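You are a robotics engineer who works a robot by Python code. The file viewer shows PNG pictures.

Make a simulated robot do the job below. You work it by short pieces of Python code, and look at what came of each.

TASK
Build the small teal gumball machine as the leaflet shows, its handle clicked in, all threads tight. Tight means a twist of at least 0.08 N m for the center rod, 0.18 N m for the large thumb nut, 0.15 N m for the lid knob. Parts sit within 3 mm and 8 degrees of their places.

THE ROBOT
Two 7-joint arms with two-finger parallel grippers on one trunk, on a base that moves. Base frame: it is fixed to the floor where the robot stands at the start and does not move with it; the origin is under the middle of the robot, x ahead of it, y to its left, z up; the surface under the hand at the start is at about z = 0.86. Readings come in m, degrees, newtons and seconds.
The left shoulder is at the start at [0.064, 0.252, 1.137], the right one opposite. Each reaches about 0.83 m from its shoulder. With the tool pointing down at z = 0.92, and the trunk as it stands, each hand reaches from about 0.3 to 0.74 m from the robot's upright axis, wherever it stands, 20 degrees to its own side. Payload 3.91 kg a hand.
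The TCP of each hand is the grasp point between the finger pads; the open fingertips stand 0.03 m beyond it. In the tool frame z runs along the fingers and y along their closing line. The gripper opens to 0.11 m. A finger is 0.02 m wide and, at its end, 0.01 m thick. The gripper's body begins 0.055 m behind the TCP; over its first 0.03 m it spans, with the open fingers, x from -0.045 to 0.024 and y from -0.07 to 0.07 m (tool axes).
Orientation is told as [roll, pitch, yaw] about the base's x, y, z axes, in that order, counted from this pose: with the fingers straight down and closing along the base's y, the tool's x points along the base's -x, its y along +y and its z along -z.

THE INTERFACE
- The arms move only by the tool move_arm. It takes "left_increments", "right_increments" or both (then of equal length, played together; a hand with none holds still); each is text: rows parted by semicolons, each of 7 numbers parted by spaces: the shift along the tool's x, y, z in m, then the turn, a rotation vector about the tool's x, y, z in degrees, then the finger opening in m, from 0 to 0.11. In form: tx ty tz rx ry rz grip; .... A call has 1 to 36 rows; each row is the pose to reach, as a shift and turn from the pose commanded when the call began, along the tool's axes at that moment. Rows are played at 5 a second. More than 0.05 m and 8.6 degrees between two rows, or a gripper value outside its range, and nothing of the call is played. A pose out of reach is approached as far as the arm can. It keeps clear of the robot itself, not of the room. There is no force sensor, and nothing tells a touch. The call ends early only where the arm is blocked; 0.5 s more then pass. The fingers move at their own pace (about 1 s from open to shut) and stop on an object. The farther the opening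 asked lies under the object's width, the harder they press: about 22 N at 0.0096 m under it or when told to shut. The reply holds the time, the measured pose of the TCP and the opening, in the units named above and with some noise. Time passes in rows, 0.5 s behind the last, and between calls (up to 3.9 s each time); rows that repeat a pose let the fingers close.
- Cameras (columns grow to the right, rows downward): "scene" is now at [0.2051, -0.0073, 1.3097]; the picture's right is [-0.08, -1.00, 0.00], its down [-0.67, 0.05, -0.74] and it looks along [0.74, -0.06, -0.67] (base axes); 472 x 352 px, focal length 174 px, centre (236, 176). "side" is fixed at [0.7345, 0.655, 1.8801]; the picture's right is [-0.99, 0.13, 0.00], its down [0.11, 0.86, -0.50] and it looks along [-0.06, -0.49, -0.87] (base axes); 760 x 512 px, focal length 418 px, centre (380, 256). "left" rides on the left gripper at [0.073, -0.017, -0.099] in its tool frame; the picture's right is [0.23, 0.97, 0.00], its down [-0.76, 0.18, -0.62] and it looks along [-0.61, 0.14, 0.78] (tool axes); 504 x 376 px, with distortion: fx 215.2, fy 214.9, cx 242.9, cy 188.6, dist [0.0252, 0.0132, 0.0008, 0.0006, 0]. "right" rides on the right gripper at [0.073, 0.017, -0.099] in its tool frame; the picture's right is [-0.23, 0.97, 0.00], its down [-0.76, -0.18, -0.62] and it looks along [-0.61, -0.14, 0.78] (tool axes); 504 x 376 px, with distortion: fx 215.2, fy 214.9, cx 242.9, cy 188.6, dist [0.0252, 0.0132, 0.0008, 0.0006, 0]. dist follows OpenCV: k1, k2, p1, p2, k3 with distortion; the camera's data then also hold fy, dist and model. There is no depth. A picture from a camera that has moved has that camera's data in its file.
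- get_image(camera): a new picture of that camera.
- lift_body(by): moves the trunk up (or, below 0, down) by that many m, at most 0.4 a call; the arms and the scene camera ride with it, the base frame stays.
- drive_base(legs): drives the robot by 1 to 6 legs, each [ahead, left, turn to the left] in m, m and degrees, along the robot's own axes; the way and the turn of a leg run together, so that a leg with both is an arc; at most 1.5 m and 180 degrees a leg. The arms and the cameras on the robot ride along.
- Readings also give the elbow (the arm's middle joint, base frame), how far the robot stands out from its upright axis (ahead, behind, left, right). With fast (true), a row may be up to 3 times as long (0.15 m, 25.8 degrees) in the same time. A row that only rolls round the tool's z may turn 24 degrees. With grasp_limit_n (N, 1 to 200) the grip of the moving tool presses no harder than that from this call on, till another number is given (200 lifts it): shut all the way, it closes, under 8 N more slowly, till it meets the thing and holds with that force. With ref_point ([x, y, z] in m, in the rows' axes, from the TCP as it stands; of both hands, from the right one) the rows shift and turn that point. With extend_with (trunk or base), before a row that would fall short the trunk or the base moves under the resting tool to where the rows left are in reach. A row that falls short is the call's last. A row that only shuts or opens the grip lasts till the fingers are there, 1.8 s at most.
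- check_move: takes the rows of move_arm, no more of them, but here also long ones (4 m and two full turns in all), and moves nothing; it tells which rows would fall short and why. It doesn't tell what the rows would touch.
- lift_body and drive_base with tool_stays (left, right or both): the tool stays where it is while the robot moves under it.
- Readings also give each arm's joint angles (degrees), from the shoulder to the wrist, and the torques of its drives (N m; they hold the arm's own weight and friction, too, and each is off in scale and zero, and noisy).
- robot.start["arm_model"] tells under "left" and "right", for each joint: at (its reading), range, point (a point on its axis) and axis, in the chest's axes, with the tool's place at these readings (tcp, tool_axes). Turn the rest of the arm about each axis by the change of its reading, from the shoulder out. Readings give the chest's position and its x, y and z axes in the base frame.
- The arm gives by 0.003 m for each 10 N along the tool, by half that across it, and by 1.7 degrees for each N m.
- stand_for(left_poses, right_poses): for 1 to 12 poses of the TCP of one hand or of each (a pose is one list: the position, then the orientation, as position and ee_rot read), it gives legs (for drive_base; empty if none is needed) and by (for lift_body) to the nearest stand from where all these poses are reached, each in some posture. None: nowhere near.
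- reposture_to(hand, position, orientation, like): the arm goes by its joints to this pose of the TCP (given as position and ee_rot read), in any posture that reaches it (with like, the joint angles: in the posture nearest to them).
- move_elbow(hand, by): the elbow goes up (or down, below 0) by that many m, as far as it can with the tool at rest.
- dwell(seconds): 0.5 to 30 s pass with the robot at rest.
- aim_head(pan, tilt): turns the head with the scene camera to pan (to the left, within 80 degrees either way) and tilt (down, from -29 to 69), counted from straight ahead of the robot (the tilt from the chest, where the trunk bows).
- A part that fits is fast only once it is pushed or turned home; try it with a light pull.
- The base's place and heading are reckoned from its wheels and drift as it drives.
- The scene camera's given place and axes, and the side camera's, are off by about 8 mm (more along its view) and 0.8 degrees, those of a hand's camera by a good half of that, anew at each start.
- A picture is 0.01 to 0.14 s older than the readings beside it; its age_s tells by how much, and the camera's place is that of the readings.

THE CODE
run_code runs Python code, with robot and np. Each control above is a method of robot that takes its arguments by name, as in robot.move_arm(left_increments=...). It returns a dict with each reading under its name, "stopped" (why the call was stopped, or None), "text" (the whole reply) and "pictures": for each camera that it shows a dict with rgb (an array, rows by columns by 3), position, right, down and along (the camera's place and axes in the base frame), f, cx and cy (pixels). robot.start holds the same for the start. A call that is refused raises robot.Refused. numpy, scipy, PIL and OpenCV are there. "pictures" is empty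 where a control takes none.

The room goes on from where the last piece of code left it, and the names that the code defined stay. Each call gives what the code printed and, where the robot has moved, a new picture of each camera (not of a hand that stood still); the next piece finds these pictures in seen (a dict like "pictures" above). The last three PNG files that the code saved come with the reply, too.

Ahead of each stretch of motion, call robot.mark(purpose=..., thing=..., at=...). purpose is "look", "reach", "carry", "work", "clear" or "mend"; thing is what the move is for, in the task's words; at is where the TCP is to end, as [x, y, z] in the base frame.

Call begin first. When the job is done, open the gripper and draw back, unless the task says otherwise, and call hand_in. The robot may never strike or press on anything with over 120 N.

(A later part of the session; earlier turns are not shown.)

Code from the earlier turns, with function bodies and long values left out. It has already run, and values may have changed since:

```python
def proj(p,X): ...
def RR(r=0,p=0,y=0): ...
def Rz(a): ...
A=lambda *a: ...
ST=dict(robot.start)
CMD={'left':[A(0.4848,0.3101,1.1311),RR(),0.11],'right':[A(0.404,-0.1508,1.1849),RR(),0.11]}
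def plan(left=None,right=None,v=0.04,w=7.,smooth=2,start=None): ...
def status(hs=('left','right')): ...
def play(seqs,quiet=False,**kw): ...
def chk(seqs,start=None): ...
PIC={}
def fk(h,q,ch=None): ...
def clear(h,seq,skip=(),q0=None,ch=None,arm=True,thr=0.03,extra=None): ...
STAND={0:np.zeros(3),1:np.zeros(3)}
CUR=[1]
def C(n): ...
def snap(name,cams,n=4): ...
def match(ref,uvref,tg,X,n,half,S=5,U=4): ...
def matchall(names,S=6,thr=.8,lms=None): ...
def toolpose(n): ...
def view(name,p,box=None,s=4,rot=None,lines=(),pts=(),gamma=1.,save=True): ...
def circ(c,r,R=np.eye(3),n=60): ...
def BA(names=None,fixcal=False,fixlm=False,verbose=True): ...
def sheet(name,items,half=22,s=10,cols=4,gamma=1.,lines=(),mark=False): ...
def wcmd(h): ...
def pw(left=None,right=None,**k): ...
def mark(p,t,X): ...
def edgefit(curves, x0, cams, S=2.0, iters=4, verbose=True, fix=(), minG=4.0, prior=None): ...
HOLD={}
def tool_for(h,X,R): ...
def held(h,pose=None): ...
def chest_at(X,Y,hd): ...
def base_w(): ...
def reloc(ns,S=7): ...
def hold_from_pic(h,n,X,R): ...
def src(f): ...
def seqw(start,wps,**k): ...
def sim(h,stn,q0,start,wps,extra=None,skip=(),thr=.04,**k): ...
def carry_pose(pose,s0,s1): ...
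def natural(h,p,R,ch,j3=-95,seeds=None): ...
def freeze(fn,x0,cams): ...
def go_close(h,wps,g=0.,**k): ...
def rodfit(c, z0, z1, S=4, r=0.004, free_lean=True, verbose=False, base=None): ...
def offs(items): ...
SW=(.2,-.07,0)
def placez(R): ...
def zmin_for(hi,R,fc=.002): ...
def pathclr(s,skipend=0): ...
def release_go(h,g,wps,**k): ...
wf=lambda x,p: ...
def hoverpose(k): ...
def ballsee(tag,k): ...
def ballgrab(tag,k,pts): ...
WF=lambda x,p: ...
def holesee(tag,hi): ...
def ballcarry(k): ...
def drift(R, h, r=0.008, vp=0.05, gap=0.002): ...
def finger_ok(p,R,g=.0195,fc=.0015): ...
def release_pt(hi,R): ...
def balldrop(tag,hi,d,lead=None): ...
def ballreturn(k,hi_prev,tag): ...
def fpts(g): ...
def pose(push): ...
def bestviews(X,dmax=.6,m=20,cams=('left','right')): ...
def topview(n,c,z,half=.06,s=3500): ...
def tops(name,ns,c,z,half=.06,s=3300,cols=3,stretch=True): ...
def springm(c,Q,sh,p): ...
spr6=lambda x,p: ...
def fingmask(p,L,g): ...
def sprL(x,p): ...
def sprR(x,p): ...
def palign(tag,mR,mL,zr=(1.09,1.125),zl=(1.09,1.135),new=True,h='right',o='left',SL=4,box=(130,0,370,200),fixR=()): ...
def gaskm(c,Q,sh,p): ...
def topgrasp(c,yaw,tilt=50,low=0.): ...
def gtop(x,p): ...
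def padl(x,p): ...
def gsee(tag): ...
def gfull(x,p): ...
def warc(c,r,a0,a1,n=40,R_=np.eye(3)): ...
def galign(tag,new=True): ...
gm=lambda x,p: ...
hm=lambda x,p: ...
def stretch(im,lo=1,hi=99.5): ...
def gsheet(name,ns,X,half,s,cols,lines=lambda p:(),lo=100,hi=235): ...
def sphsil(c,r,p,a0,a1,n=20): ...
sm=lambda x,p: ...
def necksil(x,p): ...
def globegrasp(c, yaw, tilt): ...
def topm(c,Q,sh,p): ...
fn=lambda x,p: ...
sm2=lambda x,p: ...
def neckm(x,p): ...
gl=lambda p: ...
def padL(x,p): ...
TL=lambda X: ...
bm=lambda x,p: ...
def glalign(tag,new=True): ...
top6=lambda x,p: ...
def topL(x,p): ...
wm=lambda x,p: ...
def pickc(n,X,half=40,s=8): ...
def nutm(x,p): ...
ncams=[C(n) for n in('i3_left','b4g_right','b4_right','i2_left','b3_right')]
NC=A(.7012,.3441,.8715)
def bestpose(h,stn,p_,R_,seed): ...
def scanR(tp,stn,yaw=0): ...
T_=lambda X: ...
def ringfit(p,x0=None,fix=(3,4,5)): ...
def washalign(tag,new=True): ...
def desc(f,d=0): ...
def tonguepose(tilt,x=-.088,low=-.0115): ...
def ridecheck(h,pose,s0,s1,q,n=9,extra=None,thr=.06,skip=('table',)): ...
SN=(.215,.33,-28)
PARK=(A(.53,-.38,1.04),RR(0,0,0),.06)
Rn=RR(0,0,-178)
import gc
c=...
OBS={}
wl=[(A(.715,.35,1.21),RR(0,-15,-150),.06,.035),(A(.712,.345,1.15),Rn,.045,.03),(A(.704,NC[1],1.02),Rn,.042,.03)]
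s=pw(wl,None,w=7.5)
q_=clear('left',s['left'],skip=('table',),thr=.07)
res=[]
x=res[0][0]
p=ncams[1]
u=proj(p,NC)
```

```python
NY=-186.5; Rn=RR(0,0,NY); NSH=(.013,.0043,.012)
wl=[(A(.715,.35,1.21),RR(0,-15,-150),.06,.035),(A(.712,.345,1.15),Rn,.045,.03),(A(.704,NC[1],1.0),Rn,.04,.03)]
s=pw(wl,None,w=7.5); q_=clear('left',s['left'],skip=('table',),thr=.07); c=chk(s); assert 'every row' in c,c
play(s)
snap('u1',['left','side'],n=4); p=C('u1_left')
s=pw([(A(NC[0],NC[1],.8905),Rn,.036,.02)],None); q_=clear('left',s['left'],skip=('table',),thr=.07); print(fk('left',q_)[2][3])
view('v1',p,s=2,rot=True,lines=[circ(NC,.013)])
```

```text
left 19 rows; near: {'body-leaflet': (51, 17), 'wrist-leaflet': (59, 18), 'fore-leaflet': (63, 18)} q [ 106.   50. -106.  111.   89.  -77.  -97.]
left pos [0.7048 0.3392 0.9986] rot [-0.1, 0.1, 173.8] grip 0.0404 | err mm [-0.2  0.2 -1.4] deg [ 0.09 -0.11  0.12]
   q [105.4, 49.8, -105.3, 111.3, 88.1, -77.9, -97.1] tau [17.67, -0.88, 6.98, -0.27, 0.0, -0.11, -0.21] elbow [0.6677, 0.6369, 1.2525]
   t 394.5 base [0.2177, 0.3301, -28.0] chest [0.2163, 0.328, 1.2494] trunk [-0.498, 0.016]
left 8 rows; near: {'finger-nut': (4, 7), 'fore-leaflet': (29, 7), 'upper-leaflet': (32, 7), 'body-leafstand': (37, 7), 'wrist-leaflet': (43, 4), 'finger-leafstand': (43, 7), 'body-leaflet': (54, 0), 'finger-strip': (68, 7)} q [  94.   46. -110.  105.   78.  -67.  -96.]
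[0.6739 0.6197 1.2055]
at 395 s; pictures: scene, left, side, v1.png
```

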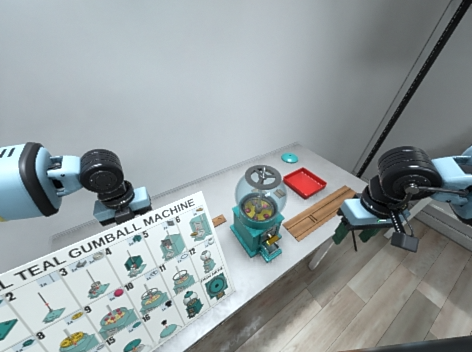

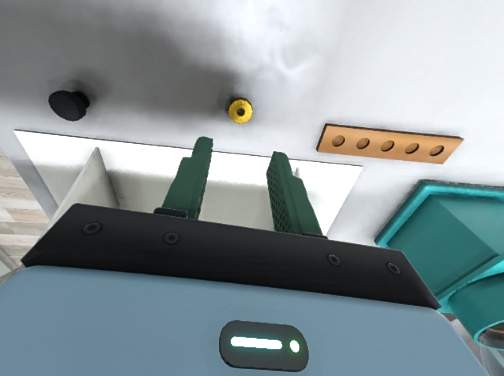

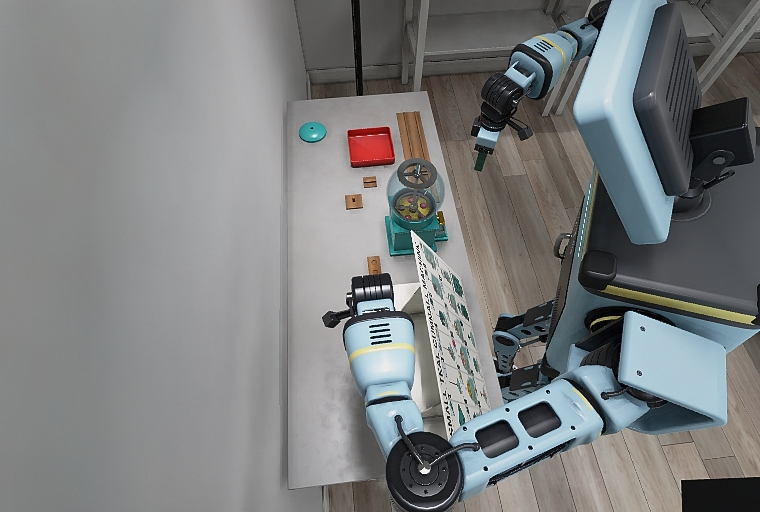

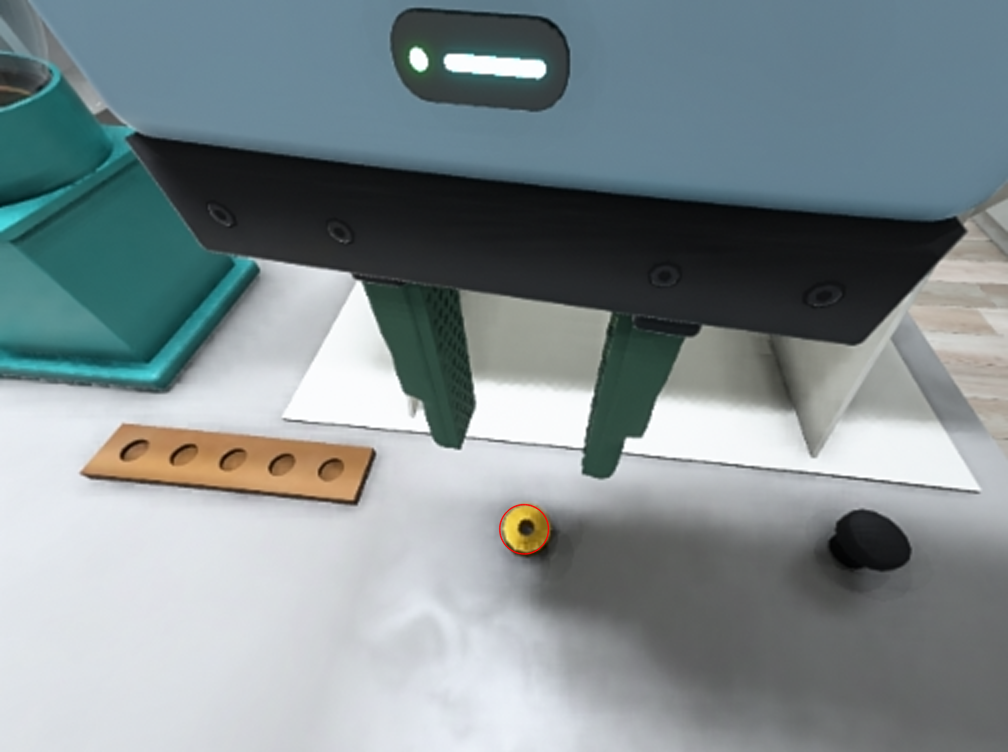

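```python
s=pw([(A(NC[0],NC[1],.93),Rn,.037,.022),(A(NC[0],NC[1],.9075),Rn,.036,.012)],None); c=chk(s); assert 'every row' in c,c
play(s)
snap('u2',['left','side','scene'],n=6); p=C('u2_left'); pt,Rt=toolpose('u2_left')
xn=edgefit(nutm,np.r_[NC,.013,.0043,8.5],[p],S=3,fix=(2,3,4),verbose=False); xn=edgefit(nutm,xn,[p],S=1.3,fix=(2,)); print((xn[:3]-pt)*1e3)
view('v1',p,(185,95,300,195),s=10,rot=True,lines=nutm(xn,p))
print(clear('left',[tuple(CMD['left'])],skip=('table',),thr=.06))
```

```text
left pos [0.7031 0.3408 0.9061] rot [-0.1, -0.2, 173.8] grip 0.0358 | err mm [ 0.9  1.8 -1.4] deg [0.12 0.19 0.12]
   q [96.1, 46.8, -109.7, 106.1, 79.7, -68.9, -96.5] tau [17.34, -0.37, 6.16, 0.56, -0.1, 0.01, -0.14] elbow [0.6737, 0.6237, 1.2162]
   t 396.5 base [0.2177, 0.3301, -28.0] chest [0.2161, 0.328, 1.2496] trunk [-0.498, 0.016]
[      0.701        0.3473       0.8715       0.013        0.0042 3141367.8082] n 80 med 0.07
[ -0.4105   0.7243 -35.0382]
left 1 rows; near: {'finger-nut': (7, 0), 'fore-leaflet': (32, 0), 'upper-leaflet': (38, 0), 'body-leafstand': (43, 0), 'wrist-leaflet': (45, 0), 'finger-leafstand': (45, 0)} q [  96.   47. -110.  107.   79.  -69.  -96.]
[  96.1257   46.7709 -109.6446  106.5198   79.495   -68.792   -96.1278]
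at 397 s; pictures: scene, left, side, v1.png
```

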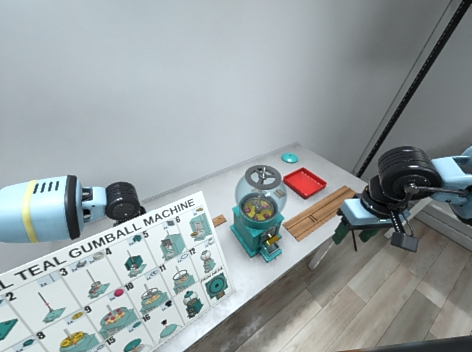

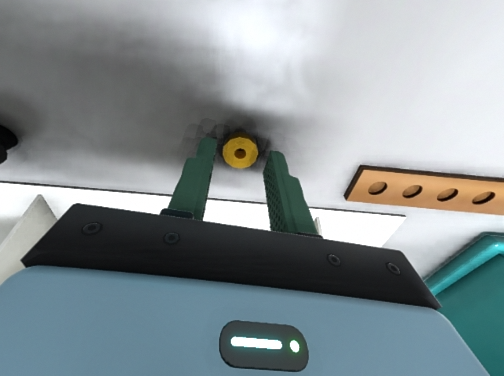

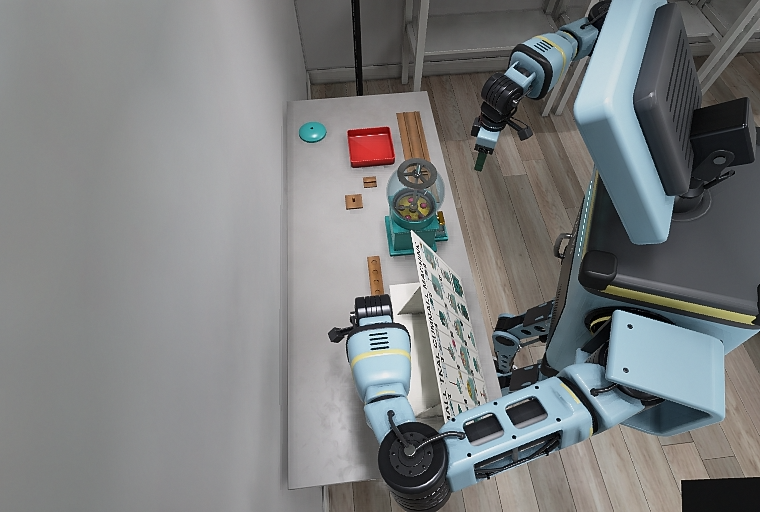

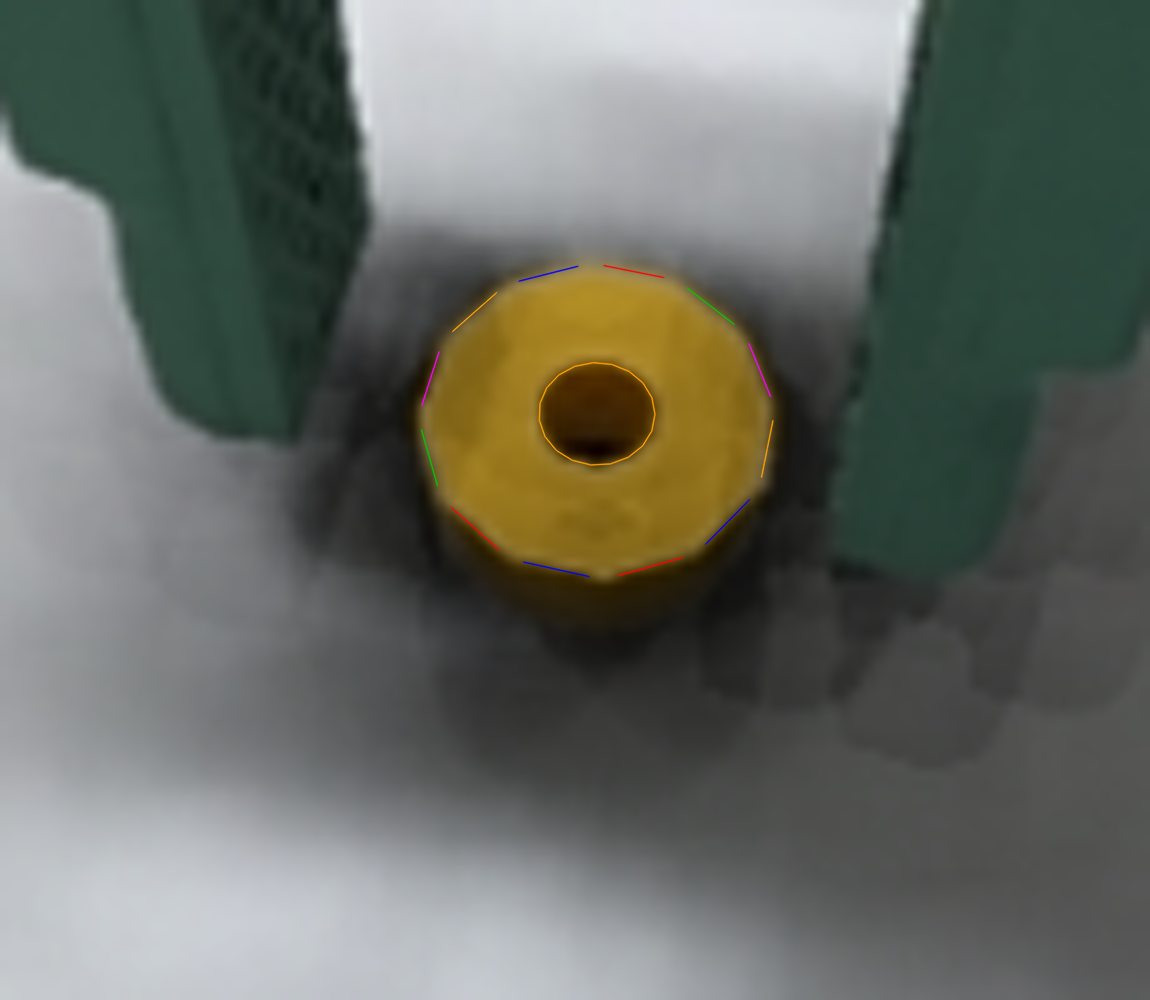

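```python
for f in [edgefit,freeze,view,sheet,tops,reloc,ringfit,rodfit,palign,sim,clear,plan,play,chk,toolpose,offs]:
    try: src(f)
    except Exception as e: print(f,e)
print(xn,pt); status()
print([k for k in PIC][-14:])
```

```text
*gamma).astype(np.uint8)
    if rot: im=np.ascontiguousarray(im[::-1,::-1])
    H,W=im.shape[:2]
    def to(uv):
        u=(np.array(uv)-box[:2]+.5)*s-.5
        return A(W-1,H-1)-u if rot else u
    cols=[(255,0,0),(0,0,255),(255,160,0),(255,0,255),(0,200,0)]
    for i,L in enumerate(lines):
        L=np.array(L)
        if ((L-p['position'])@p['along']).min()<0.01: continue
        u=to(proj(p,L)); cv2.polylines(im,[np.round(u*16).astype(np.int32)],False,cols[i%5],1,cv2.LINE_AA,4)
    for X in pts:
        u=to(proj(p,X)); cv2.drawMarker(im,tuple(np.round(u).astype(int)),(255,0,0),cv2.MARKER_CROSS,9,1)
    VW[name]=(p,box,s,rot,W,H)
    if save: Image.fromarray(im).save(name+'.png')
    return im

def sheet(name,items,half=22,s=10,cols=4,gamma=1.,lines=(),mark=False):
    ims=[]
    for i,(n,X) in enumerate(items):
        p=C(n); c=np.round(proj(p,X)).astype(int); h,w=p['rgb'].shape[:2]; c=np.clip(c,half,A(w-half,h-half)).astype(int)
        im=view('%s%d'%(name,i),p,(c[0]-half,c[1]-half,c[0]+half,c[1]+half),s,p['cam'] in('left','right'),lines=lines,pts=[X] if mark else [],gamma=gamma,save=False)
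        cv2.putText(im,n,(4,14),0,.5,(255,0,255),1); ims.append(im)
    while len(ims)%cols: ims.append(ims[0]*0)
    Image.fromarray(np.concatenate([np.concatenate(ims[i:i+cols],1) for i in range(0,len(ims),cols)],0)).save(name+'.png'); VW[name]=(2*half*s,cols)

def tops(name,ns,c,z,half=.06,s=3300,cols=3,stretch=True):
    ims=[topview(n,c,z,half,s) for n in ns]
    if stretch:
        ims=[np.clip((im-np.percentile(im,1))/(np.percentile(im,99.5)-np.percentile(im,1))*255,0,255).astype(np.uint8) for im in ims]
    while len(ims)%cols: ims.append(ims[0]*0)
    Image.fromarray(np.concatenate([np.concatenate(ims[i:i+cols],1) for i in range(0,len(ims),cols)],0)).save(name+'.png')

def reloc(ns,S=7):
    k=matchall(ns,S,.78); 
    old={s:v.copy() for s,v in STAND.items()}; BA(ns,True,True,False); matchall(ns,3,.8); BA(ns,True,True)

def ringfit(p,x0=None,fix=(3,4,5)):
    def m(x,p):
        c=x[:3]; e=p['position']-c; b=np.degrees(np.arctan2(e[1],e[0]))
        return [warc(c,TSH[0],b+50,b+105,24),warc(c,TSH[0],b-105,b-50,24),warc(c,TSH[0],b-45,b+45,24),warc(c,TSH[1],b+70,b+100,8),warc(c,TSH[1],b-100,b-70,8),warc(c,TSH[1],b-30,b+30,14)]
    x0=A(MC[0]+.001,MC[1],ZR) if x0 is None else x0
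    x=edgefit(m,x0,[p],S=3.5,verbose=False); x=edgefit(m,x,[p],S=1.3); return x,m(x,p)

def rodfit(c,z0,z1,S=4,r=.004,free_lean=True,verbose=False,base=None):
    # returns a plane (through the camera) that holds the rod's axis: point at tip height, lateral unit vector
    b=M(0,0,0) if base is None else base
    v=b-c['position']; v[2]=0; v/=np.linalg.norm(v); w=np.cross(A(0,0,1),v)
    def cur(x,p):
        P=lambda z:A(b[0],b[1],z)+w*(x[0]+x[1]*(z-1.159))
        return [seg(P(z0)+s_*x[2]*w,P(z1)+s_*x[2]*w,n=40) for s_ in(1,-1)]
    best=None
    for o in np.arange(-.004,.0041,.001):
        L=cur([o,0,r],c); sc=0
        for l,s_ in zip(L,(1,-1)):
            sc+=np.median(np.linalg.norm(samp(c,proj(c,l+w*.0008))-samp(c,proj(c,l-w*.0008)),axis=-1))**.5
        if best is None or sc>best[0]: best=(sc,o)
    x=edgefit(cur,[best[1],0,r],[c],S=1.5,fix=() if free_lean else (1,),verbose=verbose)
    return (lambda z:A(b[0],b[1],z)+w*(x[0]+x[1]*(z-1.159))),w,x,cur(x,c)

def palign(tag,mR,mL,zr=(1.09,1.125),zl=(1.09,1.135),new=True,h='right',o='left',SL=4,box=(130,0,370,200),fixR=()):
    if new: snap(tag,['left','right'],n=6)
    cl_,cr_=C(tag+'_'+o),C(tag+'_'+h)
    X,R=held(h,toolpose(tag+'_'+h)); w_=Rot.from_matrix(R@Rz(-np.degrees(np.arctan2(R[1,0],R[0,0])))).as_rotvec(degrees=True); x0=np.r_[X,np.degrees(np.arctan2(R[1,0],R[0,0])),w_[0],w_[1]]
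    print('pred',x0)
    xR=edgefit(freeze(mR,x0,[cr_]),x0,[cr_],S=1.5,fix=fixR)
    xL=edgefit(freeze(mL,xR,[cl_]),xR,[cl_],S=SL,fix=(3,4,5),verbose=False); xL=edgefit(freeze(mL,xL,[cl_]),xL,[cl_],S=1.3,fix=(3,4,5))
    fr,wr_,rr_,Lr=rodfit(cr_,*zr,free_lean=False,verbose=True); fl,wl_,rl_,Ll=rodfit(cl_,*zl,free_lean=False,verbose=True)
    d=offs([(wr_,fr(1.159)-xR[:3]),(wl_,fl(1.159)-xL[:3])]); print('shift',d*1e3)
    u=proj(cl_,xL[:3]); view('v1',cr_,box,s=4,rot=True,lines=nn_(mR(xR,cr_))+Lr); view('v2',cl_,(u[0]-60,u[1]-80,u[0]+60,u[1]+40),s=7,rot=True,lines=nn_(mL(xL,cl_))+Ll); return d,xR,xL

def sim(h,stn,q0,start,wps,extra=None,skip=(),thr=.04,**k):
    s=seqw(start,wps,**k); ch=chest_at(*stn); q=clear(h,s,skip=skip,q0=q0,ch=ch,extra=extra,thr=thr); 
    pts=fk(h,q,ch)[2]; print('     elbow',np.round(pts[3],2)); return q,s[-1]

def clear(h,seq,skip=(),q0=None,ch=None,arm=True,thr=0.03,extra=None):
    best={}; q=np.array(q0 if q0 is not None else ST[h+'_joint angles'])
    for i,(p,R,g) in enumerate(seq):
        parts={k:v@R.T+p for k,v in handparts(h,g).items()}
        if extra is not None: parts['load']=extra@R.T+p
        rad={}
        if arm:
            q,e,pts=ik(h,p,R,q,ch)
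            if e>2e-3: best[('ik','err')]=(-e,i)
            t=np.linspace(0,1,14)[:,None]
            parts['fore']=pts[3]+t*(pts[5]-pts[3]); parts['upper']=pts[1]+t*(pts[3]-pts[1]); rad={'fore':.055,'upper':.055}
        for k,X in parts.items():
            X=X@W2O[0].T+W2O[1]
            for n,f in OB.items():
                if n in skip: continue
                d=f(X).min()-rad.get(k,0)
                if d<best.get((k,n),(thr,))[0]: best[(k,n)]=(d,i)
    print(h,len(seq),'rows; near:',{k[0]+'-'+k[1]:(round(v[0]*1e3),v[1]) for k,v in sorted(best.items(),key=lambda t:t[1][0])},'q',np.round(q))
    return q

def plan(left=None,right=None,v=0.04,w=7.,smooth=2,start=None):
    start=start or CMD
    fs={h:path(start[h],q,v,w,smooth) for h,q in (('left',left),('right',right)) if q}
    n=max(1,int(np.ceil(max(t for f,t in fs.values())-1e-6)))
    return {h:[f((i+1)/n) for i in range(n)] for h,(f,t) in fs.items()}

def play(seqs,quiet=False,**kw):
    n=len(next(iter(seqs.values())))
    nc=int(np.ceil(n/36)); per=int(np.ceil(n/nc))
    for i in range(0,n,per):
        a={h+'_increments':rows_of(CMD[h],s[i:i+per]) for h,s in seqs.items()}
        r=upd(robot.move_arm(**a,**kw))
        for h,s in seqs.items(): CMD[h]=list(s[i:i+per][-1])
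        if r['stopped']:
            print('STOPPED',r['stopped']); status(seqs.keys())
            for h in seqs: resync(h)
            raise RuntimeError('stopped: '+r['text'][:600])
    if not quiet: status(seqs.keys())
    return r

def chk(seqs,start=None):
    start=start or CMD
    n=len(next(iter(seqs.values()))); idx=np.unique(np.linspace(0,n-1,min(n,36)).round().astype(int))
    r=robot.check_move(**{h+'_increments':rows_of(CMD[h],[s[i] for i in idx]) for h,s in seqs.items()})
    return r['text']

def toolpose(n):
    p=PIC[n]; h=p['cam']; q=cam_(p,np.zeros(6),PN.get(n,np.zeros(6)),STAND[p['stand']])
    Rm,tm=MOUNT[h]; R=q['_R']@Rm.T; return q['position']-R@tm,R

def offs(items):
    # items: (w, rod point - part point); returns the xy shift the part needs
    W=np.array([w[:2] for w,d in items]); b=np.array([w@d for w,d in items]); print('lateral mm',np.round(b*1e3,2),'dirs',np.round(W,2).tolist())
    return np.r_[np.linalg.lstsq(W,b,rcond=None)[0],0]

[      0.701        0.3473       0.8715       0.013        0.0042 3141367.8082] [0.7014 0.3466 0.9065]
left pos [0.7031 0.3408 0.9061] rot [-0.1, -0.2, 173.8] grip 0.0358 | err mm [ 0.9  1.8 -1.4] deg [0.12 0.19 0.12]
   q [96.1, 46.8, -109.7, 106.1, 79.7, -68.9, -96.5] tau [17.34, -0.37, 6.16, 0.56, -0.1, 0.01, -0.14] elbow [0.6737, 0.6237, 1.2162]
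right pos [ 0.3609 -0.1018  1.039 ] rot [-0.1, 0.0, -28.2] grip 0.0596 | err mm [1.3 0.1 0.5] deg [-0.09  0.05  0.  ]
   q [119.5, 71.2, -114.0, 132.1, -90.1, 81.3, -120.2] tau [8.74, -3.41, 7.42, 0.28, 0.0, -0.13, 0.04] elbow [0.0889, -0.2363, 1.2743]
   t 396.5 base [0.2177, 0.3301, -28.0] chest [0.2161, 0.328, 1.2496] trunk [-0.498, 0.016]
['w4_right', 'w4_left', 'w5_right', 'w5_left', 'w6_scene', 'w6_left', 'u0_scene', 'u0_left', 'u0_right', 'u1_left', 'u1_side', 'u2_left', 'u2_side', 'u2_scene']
at 397 s; pictures: none, as the robot has not moved
```

```python
import inspect
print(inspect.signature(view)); 
c=C('u2_left'); u=proj(c,xn[:3]); print(u)
view('v1',c,(u[0]-80,u[1]-70,u[0]+80,u[1]+70),s=6,rot=True)
view('v2',c,(0,0,504,376),s=2,rot=True)
```

```text
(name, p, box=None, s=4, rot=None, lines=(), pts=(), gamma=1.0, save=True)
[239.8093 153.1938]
at 397 s; pictures: v1.png, v2.png
```

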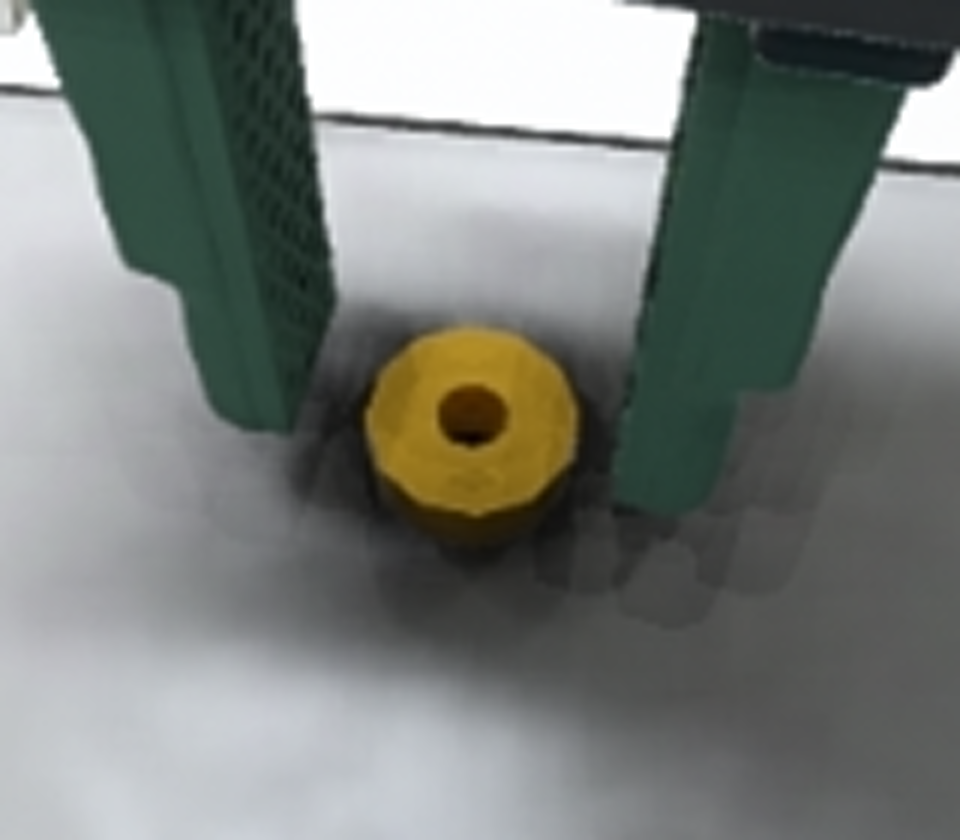

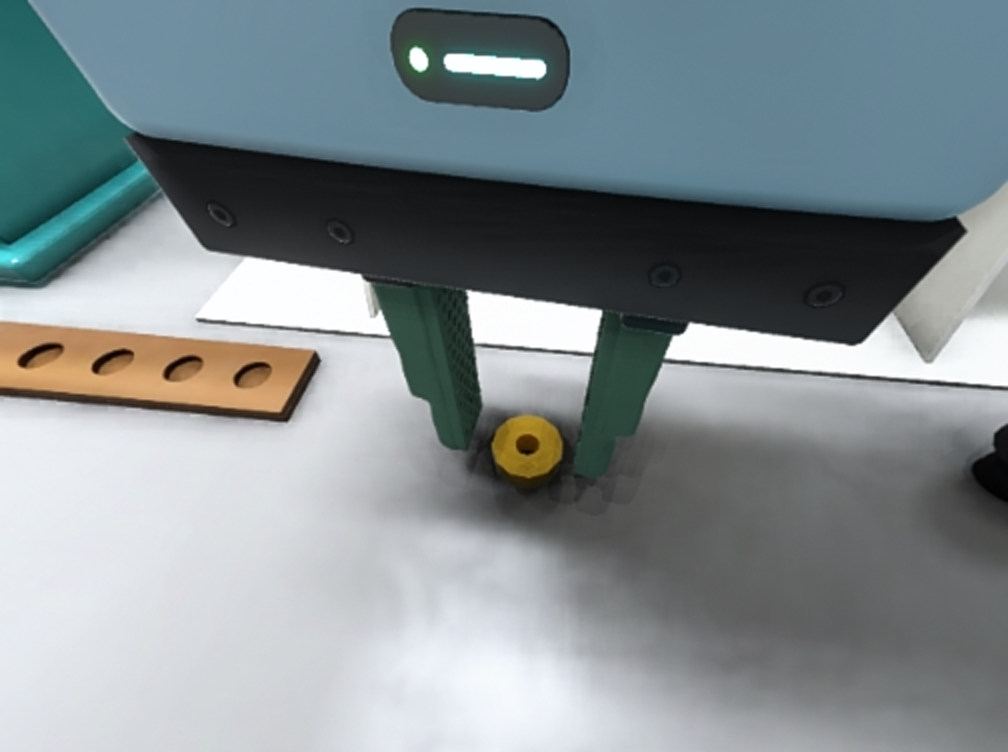

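```python
p,R=wcmd('left'); tgt=p+A(-.0004,.0007,-.015)
mark('reach','thumb nut',tgt)
go_close('left',[(tgt,R,.036,.008)],g=.012)
snap('u3',['left'],n=6)
c=C('u3_left'); pt,Rt=toolpose('u3_left'); print(pt)
u=proj(c,A(.701,.3473,.8715)); view('v1',c,(u[0]-60,u[1]-50,u[0]+60,u[1]+50),s=8,rot=True)
```

```text
left pos [0.7025 0.3412 0.8922] rot [-0.1, -0.2, 173.8] grip 0.0245 | err mm [ 0.7  1.5 -0.3] deg [0.12 0.19 0.12]
   q [95.5, 46.0, -111.5, 105.1, 78.9, -66.8, -96.4] tau [17.11, 0.12, 6.23, 0.47, -0.06, -0.04, -0.19] elbow [0.6757, 0.6168, 1.2115]
   t 398.0 base [0.2177, 0.3301, -28.0] chest [0.2159, 0.3281, 1.2498] trunk [-0.498, 0.016]
[0.7001 0.3465 0.8908]
at 398 s; pictures: scene, left, side, v1.png
```

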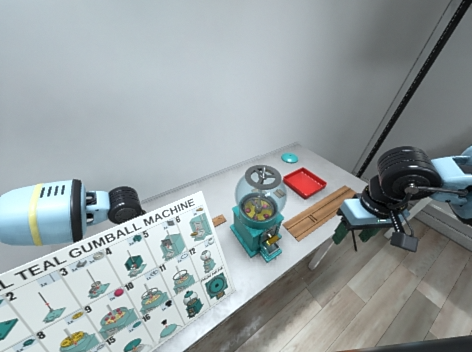

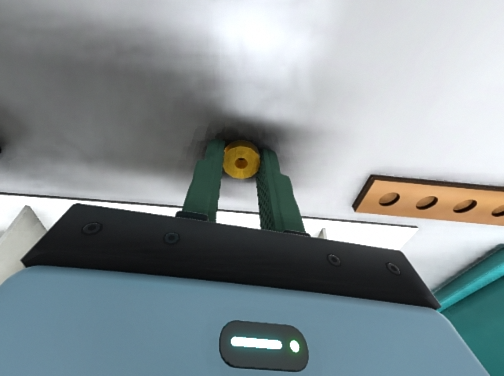

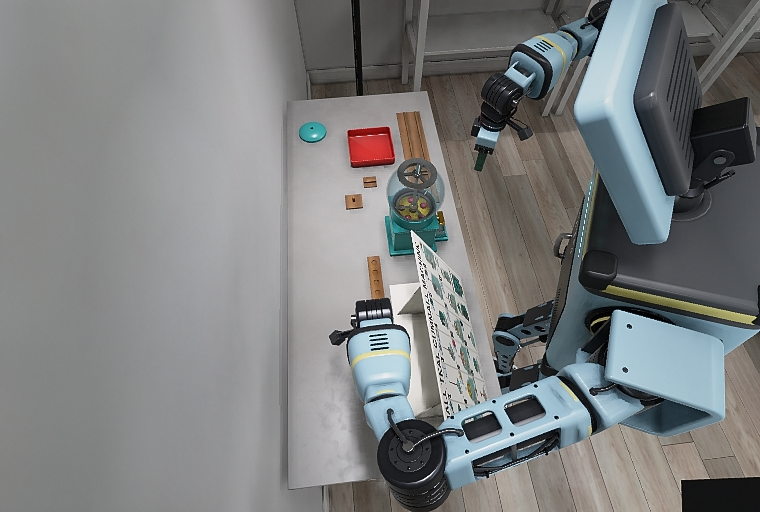

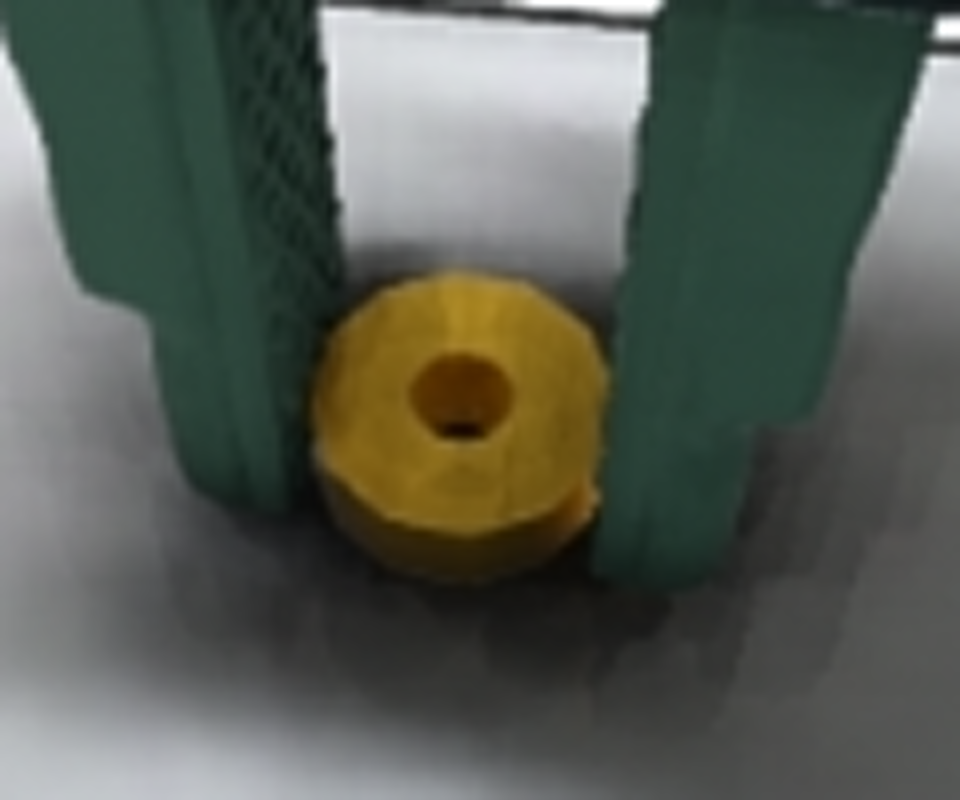

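```python
c=C('u3_left')
def nutm2(x,p):
    return nutm(x,p)
x0=A(.7005,.3468,.8715,.013,.0042,-6.5+15)
x=edgefit(nutm,x0,[c],S=2.5,fix=(2,5)); x=edgefit(nutm,x,[c],S=1.2,fix=(2,)); xn=x
print(x, Rt.T@(x[:3]-pt)*1e3)
view('v1',c,(u[0]-60,u[1]-50,u[0]+60,u[1]+50),s=8,rot=True,lines=nutm(x,c))
x2=edgefit(nutm,x,[c],S=1.2,fix=(3,4)); print(x2, Rt.T@(x2[:3]-pt)*1e3)
hold_from_pic('left','u3_left',x[:3],np.eye(3)); print(HOLD['left'])
print(STAND[CUR[0]],base_w(),SW,SN,PARK)
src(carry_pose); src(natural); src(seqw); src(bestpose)
```

```text
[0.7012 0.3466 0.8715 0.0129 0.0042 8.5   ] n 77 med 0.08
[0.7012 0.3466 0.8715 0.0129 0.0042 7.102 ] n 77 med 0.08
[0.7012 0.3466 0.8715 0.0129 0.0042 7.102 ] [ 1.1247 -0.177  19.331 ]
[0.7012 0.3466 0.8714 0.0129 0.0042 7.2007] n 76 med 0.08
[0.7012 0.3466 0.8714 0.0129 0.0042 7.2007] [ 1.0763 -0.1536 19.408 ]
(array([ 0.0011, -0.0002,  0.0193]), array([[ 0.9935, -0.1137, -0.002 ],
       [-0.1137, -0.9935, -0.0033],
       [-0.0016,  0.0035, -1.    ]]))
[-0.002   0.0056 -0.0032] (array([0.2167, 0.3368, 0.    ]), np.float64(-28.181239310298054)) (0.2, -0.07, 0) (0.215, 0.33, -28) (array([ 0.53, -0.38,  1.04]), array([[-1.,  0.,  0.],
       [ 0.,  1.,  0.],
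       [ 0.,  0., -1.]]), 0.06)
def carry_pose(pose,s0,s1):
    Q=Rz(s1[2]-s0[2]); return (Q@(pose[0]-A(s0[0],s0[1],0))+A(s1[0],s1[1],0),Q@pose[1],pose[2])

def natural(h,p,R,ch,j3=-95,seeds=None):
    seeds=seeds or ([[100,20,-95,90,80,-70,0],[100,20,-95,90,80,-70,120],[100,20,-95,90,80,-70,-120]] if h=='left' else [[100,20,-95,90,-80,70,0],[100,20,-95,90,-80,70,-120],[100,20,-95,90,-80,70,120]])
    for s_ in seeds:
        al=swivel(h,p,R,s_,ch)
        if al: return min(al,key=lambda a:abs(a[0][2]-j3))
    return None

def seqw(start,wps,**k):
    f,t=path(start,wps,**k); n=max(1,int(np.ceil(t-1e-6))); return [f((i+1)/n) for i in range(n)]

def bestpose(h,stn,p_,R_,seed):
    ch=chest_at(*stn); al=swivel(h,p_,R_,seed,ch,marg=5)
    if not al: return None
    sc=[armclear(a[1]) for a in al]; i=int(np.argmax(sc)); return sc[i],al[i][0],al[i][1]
at 398 s; pictures: v1.png
```

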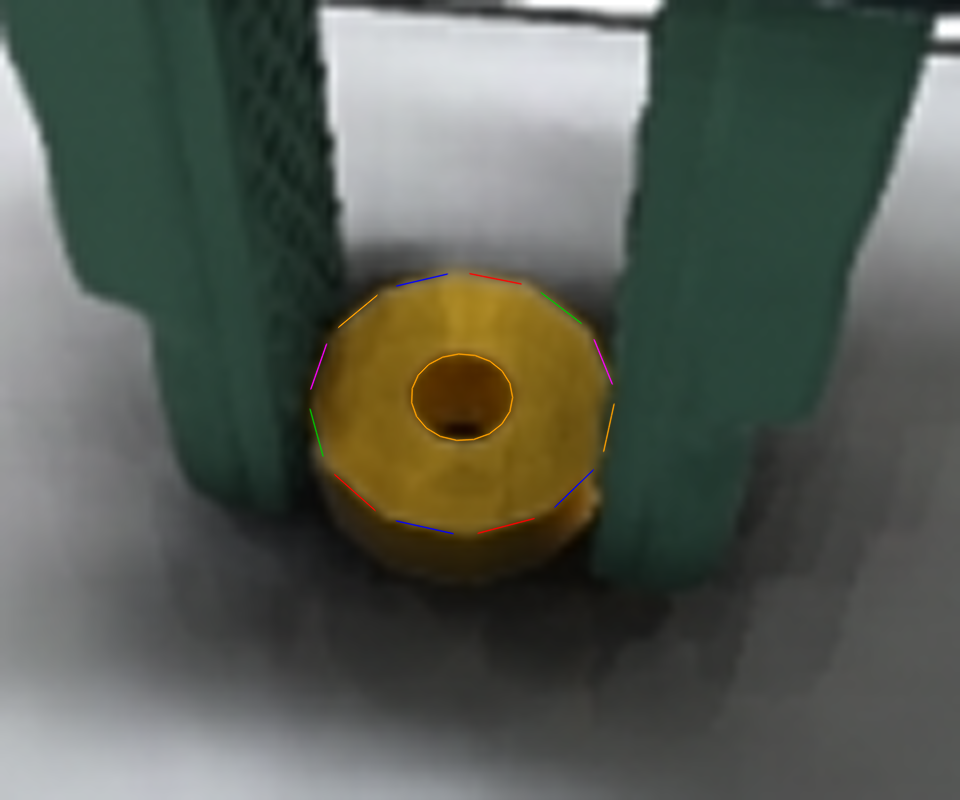

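```python
S8=(0.2167,0.3368,-28.18); ch=chest_at(*S8)
q=np.array(ST['left_joint angles']); p,R=wcmd('left')
print(robot.start['arm_model']['left'].keys() if isinstance(robot.start['arm_model']['left'],dict) else '')
try:
    print([j['range'] for j in robot.start['arm_model']['left']['joints']])
except Exception as e: print(robot.start['arm_model']['left'])
RODX=A(.566,.0275,0)
for yw in(0,60,120):
  wps=[(p+A(0,0,.20),R,.012),(A(.68,.27,1.19),RR(0,0,-186.5+60),.012),(A(.62,.12,1.22),RR(0,0,-186.5+160),.012),(A(.566,.0275,1.21),RR(0,0,yw),.012)]
  qq,l=sim('left',S8,q,[p,R,.012],wps,thr=.06)
pr,Rr=wcmd('right'); qr=np.array(ST['right_joint angles'])
tp,tR=tonguepose(25,-.094); print(tp)
qq2,l=sim('right',S8,qr,[pr,Rr,.06],[(tp-tR[:,2]*.06,tR,.085),(tp,tR,.085)],thr=.04)
print(fk('right',qq2,ch)[2]); print(fk('left',qq,ch)[2])
```

```text
dict_keys(['at', 'range', 'point', 'axis', 'slides', 'tcp', 'tool_axes'])
{'at': [-8.79, 134.22, 45.88, 98.37, 124.36, -86.02, 36.95], 'range': [[-66.0, 170.0], [-23.0, 147.0], [-147.0, 147.0], [2.0, 144.0], [-164.0, 164.0], [-115.0, 115.0], [-172.0, 172.0]], 'point': [[0.02, 0.182, 0.0], [0.02, 0.252, 0.0], [0.0306, 0.3236, 0.0688], [0.0785, 0.4755, 0.2414], [0.158, 0.4356, 0.2929], [0.3132, 0.3103, 0.355], [0.338, 0.3104, 0.3059]], 'axis': [[0.0, -1.0, 0.0], [0.9883, 0.0, -0.1528], [-0.1066, -0.7167, -0.6892], [0.6333, 0.4855, -0.6027], [-0.7429, 0.5997, -0.2975], [-0.5366, -0.7991, -0.2711], [-0.4509, 0.0, 0.8926]], 'slides': [False, False, False, False, False, False, False], 'tcp': [0.3989, 0.3104, 0.1854], 'tool_axes': [[-0.8926, 0.0, -0.4509], [0.0, 1.0, 0.0], [0.4509, 0.0, -0.8926]]}
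left 34 rows; near: {'finger-nut': (2, 0), 'finger-table': (14, 0), 'finger-rod': (21, 33), 'fore-leaflet': (30, 0), 'upper-leaflet': (40, 0), 'wrist-leaflet': (41, 1), 'body-leafstand': (41, 0), 'finger-leafstand': (44, 0), 'body-leaflet': (46, 4), 'finger-topring': (52, 33), 'finger-leaflet': (55, 22), 'finger-globe': (56, 33)} q [ 133.  -11. -110.   60.  130.  -85.   92.]
     elbow [0.55 0.34 1.41]
left 43 rows; near: {'finger-nut': (2, 0), 'finger-table': (14, 0), 'finger-rod': (21, 42), 'fore-leaflet': (30, 0), 'upper-leaflet': (40, 0), 'wrist-leaflet': (41, 1), 'body-leafstand': (41, 0), 'finger-leafstand': (44, 0), 'body-leaflet': (46, 4), 'finger-topring': (52, 42), 'finger-leaflet': (55, 23), 'finger-globe': (56, 42)} q [ 138.  -13. -119.   60.  140.  -81.  148.]
     elbow [0.53 0.33 1.42]
left 51 rows; near: {'ik-err': (-91, 50), 'finger-nut': (2, 0), 'finger-table': (14, 0), 'finger-rod': (21, 50), 'fore-leaflet': (30, 0), 'upper-leaflet': (40, 0), 'body-leafstand': (41, 0), 'wrist-leaflet': (41, 1), 'finger-leafstand': (44, 0), 'body-leaflet': (46, 4), 'finger-topring': (52, 50), 'finger-leaflet': (55, 22), 'finger-globe': (56, 50)} q [ 139.  -20. -138.   47.  161.  -85.  169.]
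     elbow [0.51 0.31 1.42]
[0.4677 0.029  0.8951]
right 9 rows; near: {'finger-table': (4, 8), 'finger-base': (12, 8), 'finger-chute': (15, 8), 'body-handle': (16, 8), 'body-guide': (18, 8), 'finger-mbody': (23, 8), 'finger-handle': (24, 8), 'body-hopper': (24, 8), 'body-mbody': (27, 8), 'finger-guide': (31, 7), 'body-wheel': (37, 8)} q [  94.   44. -120.  128. -143.   58. -104.]
     elbow [ 0.24 -0.2   1.2 ]
[[ 0.1466  0.165   1.2459]
 [ 0.1137  0.1032  1.2459]
 [ 0.1435  0.0083  1.2373]
 [ 0.2363 -0.2043  1.2002]
 [ 0.2991 -0.1409  1.1491]
 [ 0.3872  0.0299  1.0673]
 [ 0.4104  0.0297  1.0175]]
[[0.3178 0.4862 1.2459]
 [0.3507 0.548  1.2459]
 [0.3998 0.4831 1.3038]
 [0.5128 0.311  1.417 ]
 [0.5536 0.2178 1.4314]
 [0.615  0.0202 1.4033]
 [0.6114 0.0218 1.3485]]
at 398 s; pictures: none, as the robot has not moved
```

```python
p,R=wcmd('left'); Rf=RR(0,0,-20)
X=A(.566,.0275,1.159+.014+.012); tp_,_=tool_for('left',X,Rz(166.5)); print(tp_)
wps=[(p+A(0,0,.02),R,.012,.02),(p+A(0,0,.20),R,.012),(A(.675,.26,1.195),RR(0,0,-186.5+50),.012),(A(.60,.085,1.225),RR(0,0,-186.5+125),.012),(tp_,Rf,.012,.02)]
s=pw(left=wps,w=8); print(len(s['left']),chk(s)); clear('left',s['left'],thr=.06)
```

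```text
[0.5671 0.0274 1.2043]
29 every row is in reach
left 29 rows; near: {'finger-nut': (-4, 0), 'finger-table': (8, 0), 'finger-rod': (15, 28), 'fore-leaflet': (30, 0), 'upper-leaflet': (37, 0), 'body-leafstand': (38, 0), 'wrist-leaflet': (42, 1), 'finger-leafstand': (44, 0), 'finger-topring': (47, 28), 'body-leaflet': (47, 5), 'finger-globe': (50, 28), 'finger-leaflet': (55, 16)} q [ 131.  -11. -109.   61.  128.  -86.   73.]
at 398 s; pictures: scene, side
```

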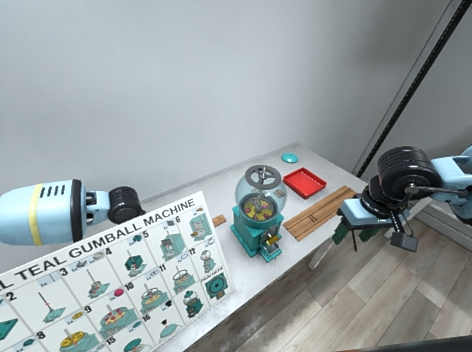

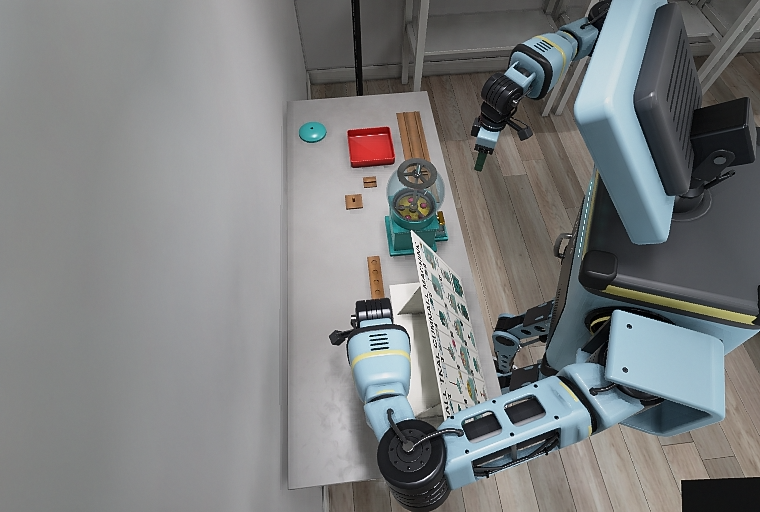

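```python
mark('carry','thumb nut',tp_)
play(s); snap('u4',['left','scene','side'],n=6)
c=C('u4_left'); view('v1',c,(130,40,370,240),s=4,rot=True)
```

```text
left pos [0.5696 0.0249 1.2023] rot [0.1, 0.1, -19.9] grip 0.0243 | err mm [ 0.5  3.1 -2. ] deg [ 0.13  0.06 -0.08]
   q [129.7, -10.4, -108.0, 60.6, 126.3, -86.0, 72.9] tau [19.12, 4.84, 4.36, -4.33, -0.04, 0.05, -0.15] elbow [0.5594, 0.3338, 1.3982]
   t 404.1 base [0.2177, 0.3301, -28.0] chest [0.2138, 0.3296, 1.2519] trunk [-0.498, 0.016]
at 404 s; pictures: scene, left, side, v1.png
```

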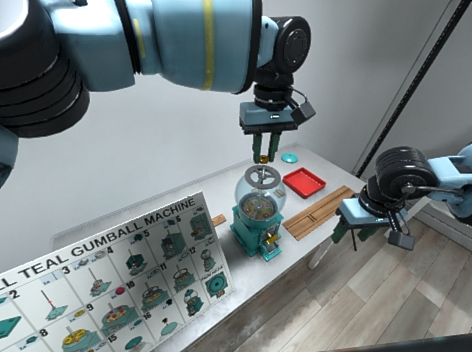

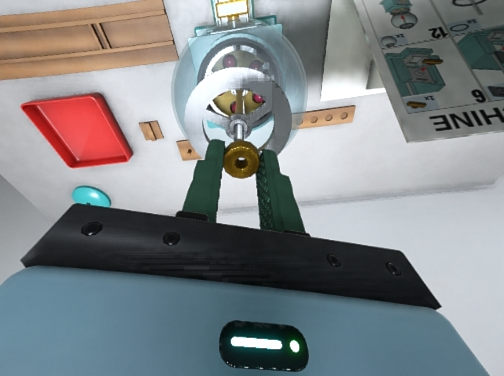

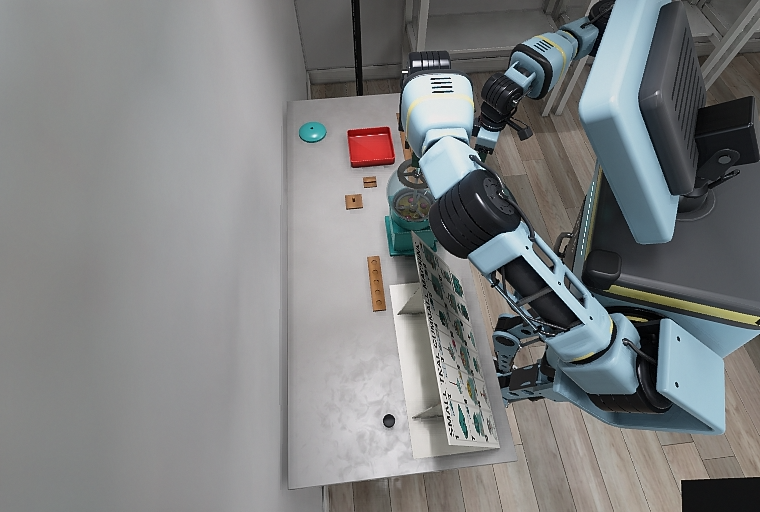

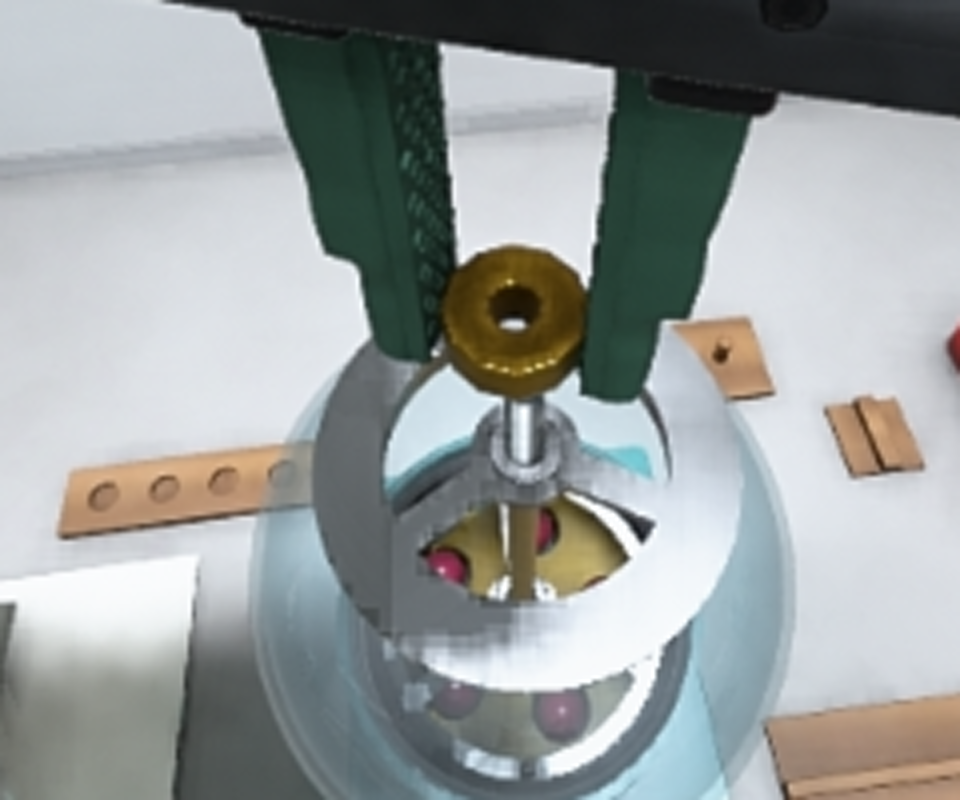

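```python
def nutrel(tag,h='left',show=True,x0r=None):
    n=tag+'_'+h; c=C(n); pt,Rt=toolpose(n); X,Q=held(h,(pt,Rt))
    yw=np.degrees(np.arctan2(Rt[1,0],Rt[0,0]))
    x=edgefit(nutm,A(*X,.0129,.0042,yw+13.7),[c],S=1.5,fix=(2,3,4),verbose=False)
    xr,Lr=ringfit(c,x0r)
    print('tool',pt,'nut',x[:3],'nut in tool',np.round(Rt.T@(x[:3]-pt)*1e3,2),'yaw rel',round((x[5]-yw)%30,1))
    print('ring',xr,'ring-nut mm',np.round((xr-x[:3])*1e3,2),'ring in tool',np.round(Rt.T@(xr-pt)*1e3,2))
    return c,x,xr,Lr
c,x,xr,Lr=nutrel('u4')
f,w,rr_,L=rodfit(c,1.04,1.085,free_lean=False,verbose=True,base=xr); print('rod lateral vs ring',w@(f(1.159)-xr)*1e3,w)
view('v1',c,(170,50,310,200),s=6,rot=True,lines=nutm(x,c)+Lr+L+[circ(xr+A(0,0,.0016),.008)])
```

```text
[0.5649 0.0268 1.1261] n 95 med 0.18
tool [0.5678 0.0285 1.2009] nut [0.5668 0.0287 1.1815] nut in tool [ 1.06 -0.21 19.33] yaw rel 12.1
ring [0.5649 0.0268 1.1261] ring-nut mm [ -1.87  -1.89 -55.42] ring in tool [ 2.22 -2.86 74.73]
[0.0003 0.     0.004 ] n 71 med 0.2
rod lateral vs ring 0.33456455894669923 [ 0.1573  0.9876 -0.    ]
at 404 s; pictures: v1.png
```

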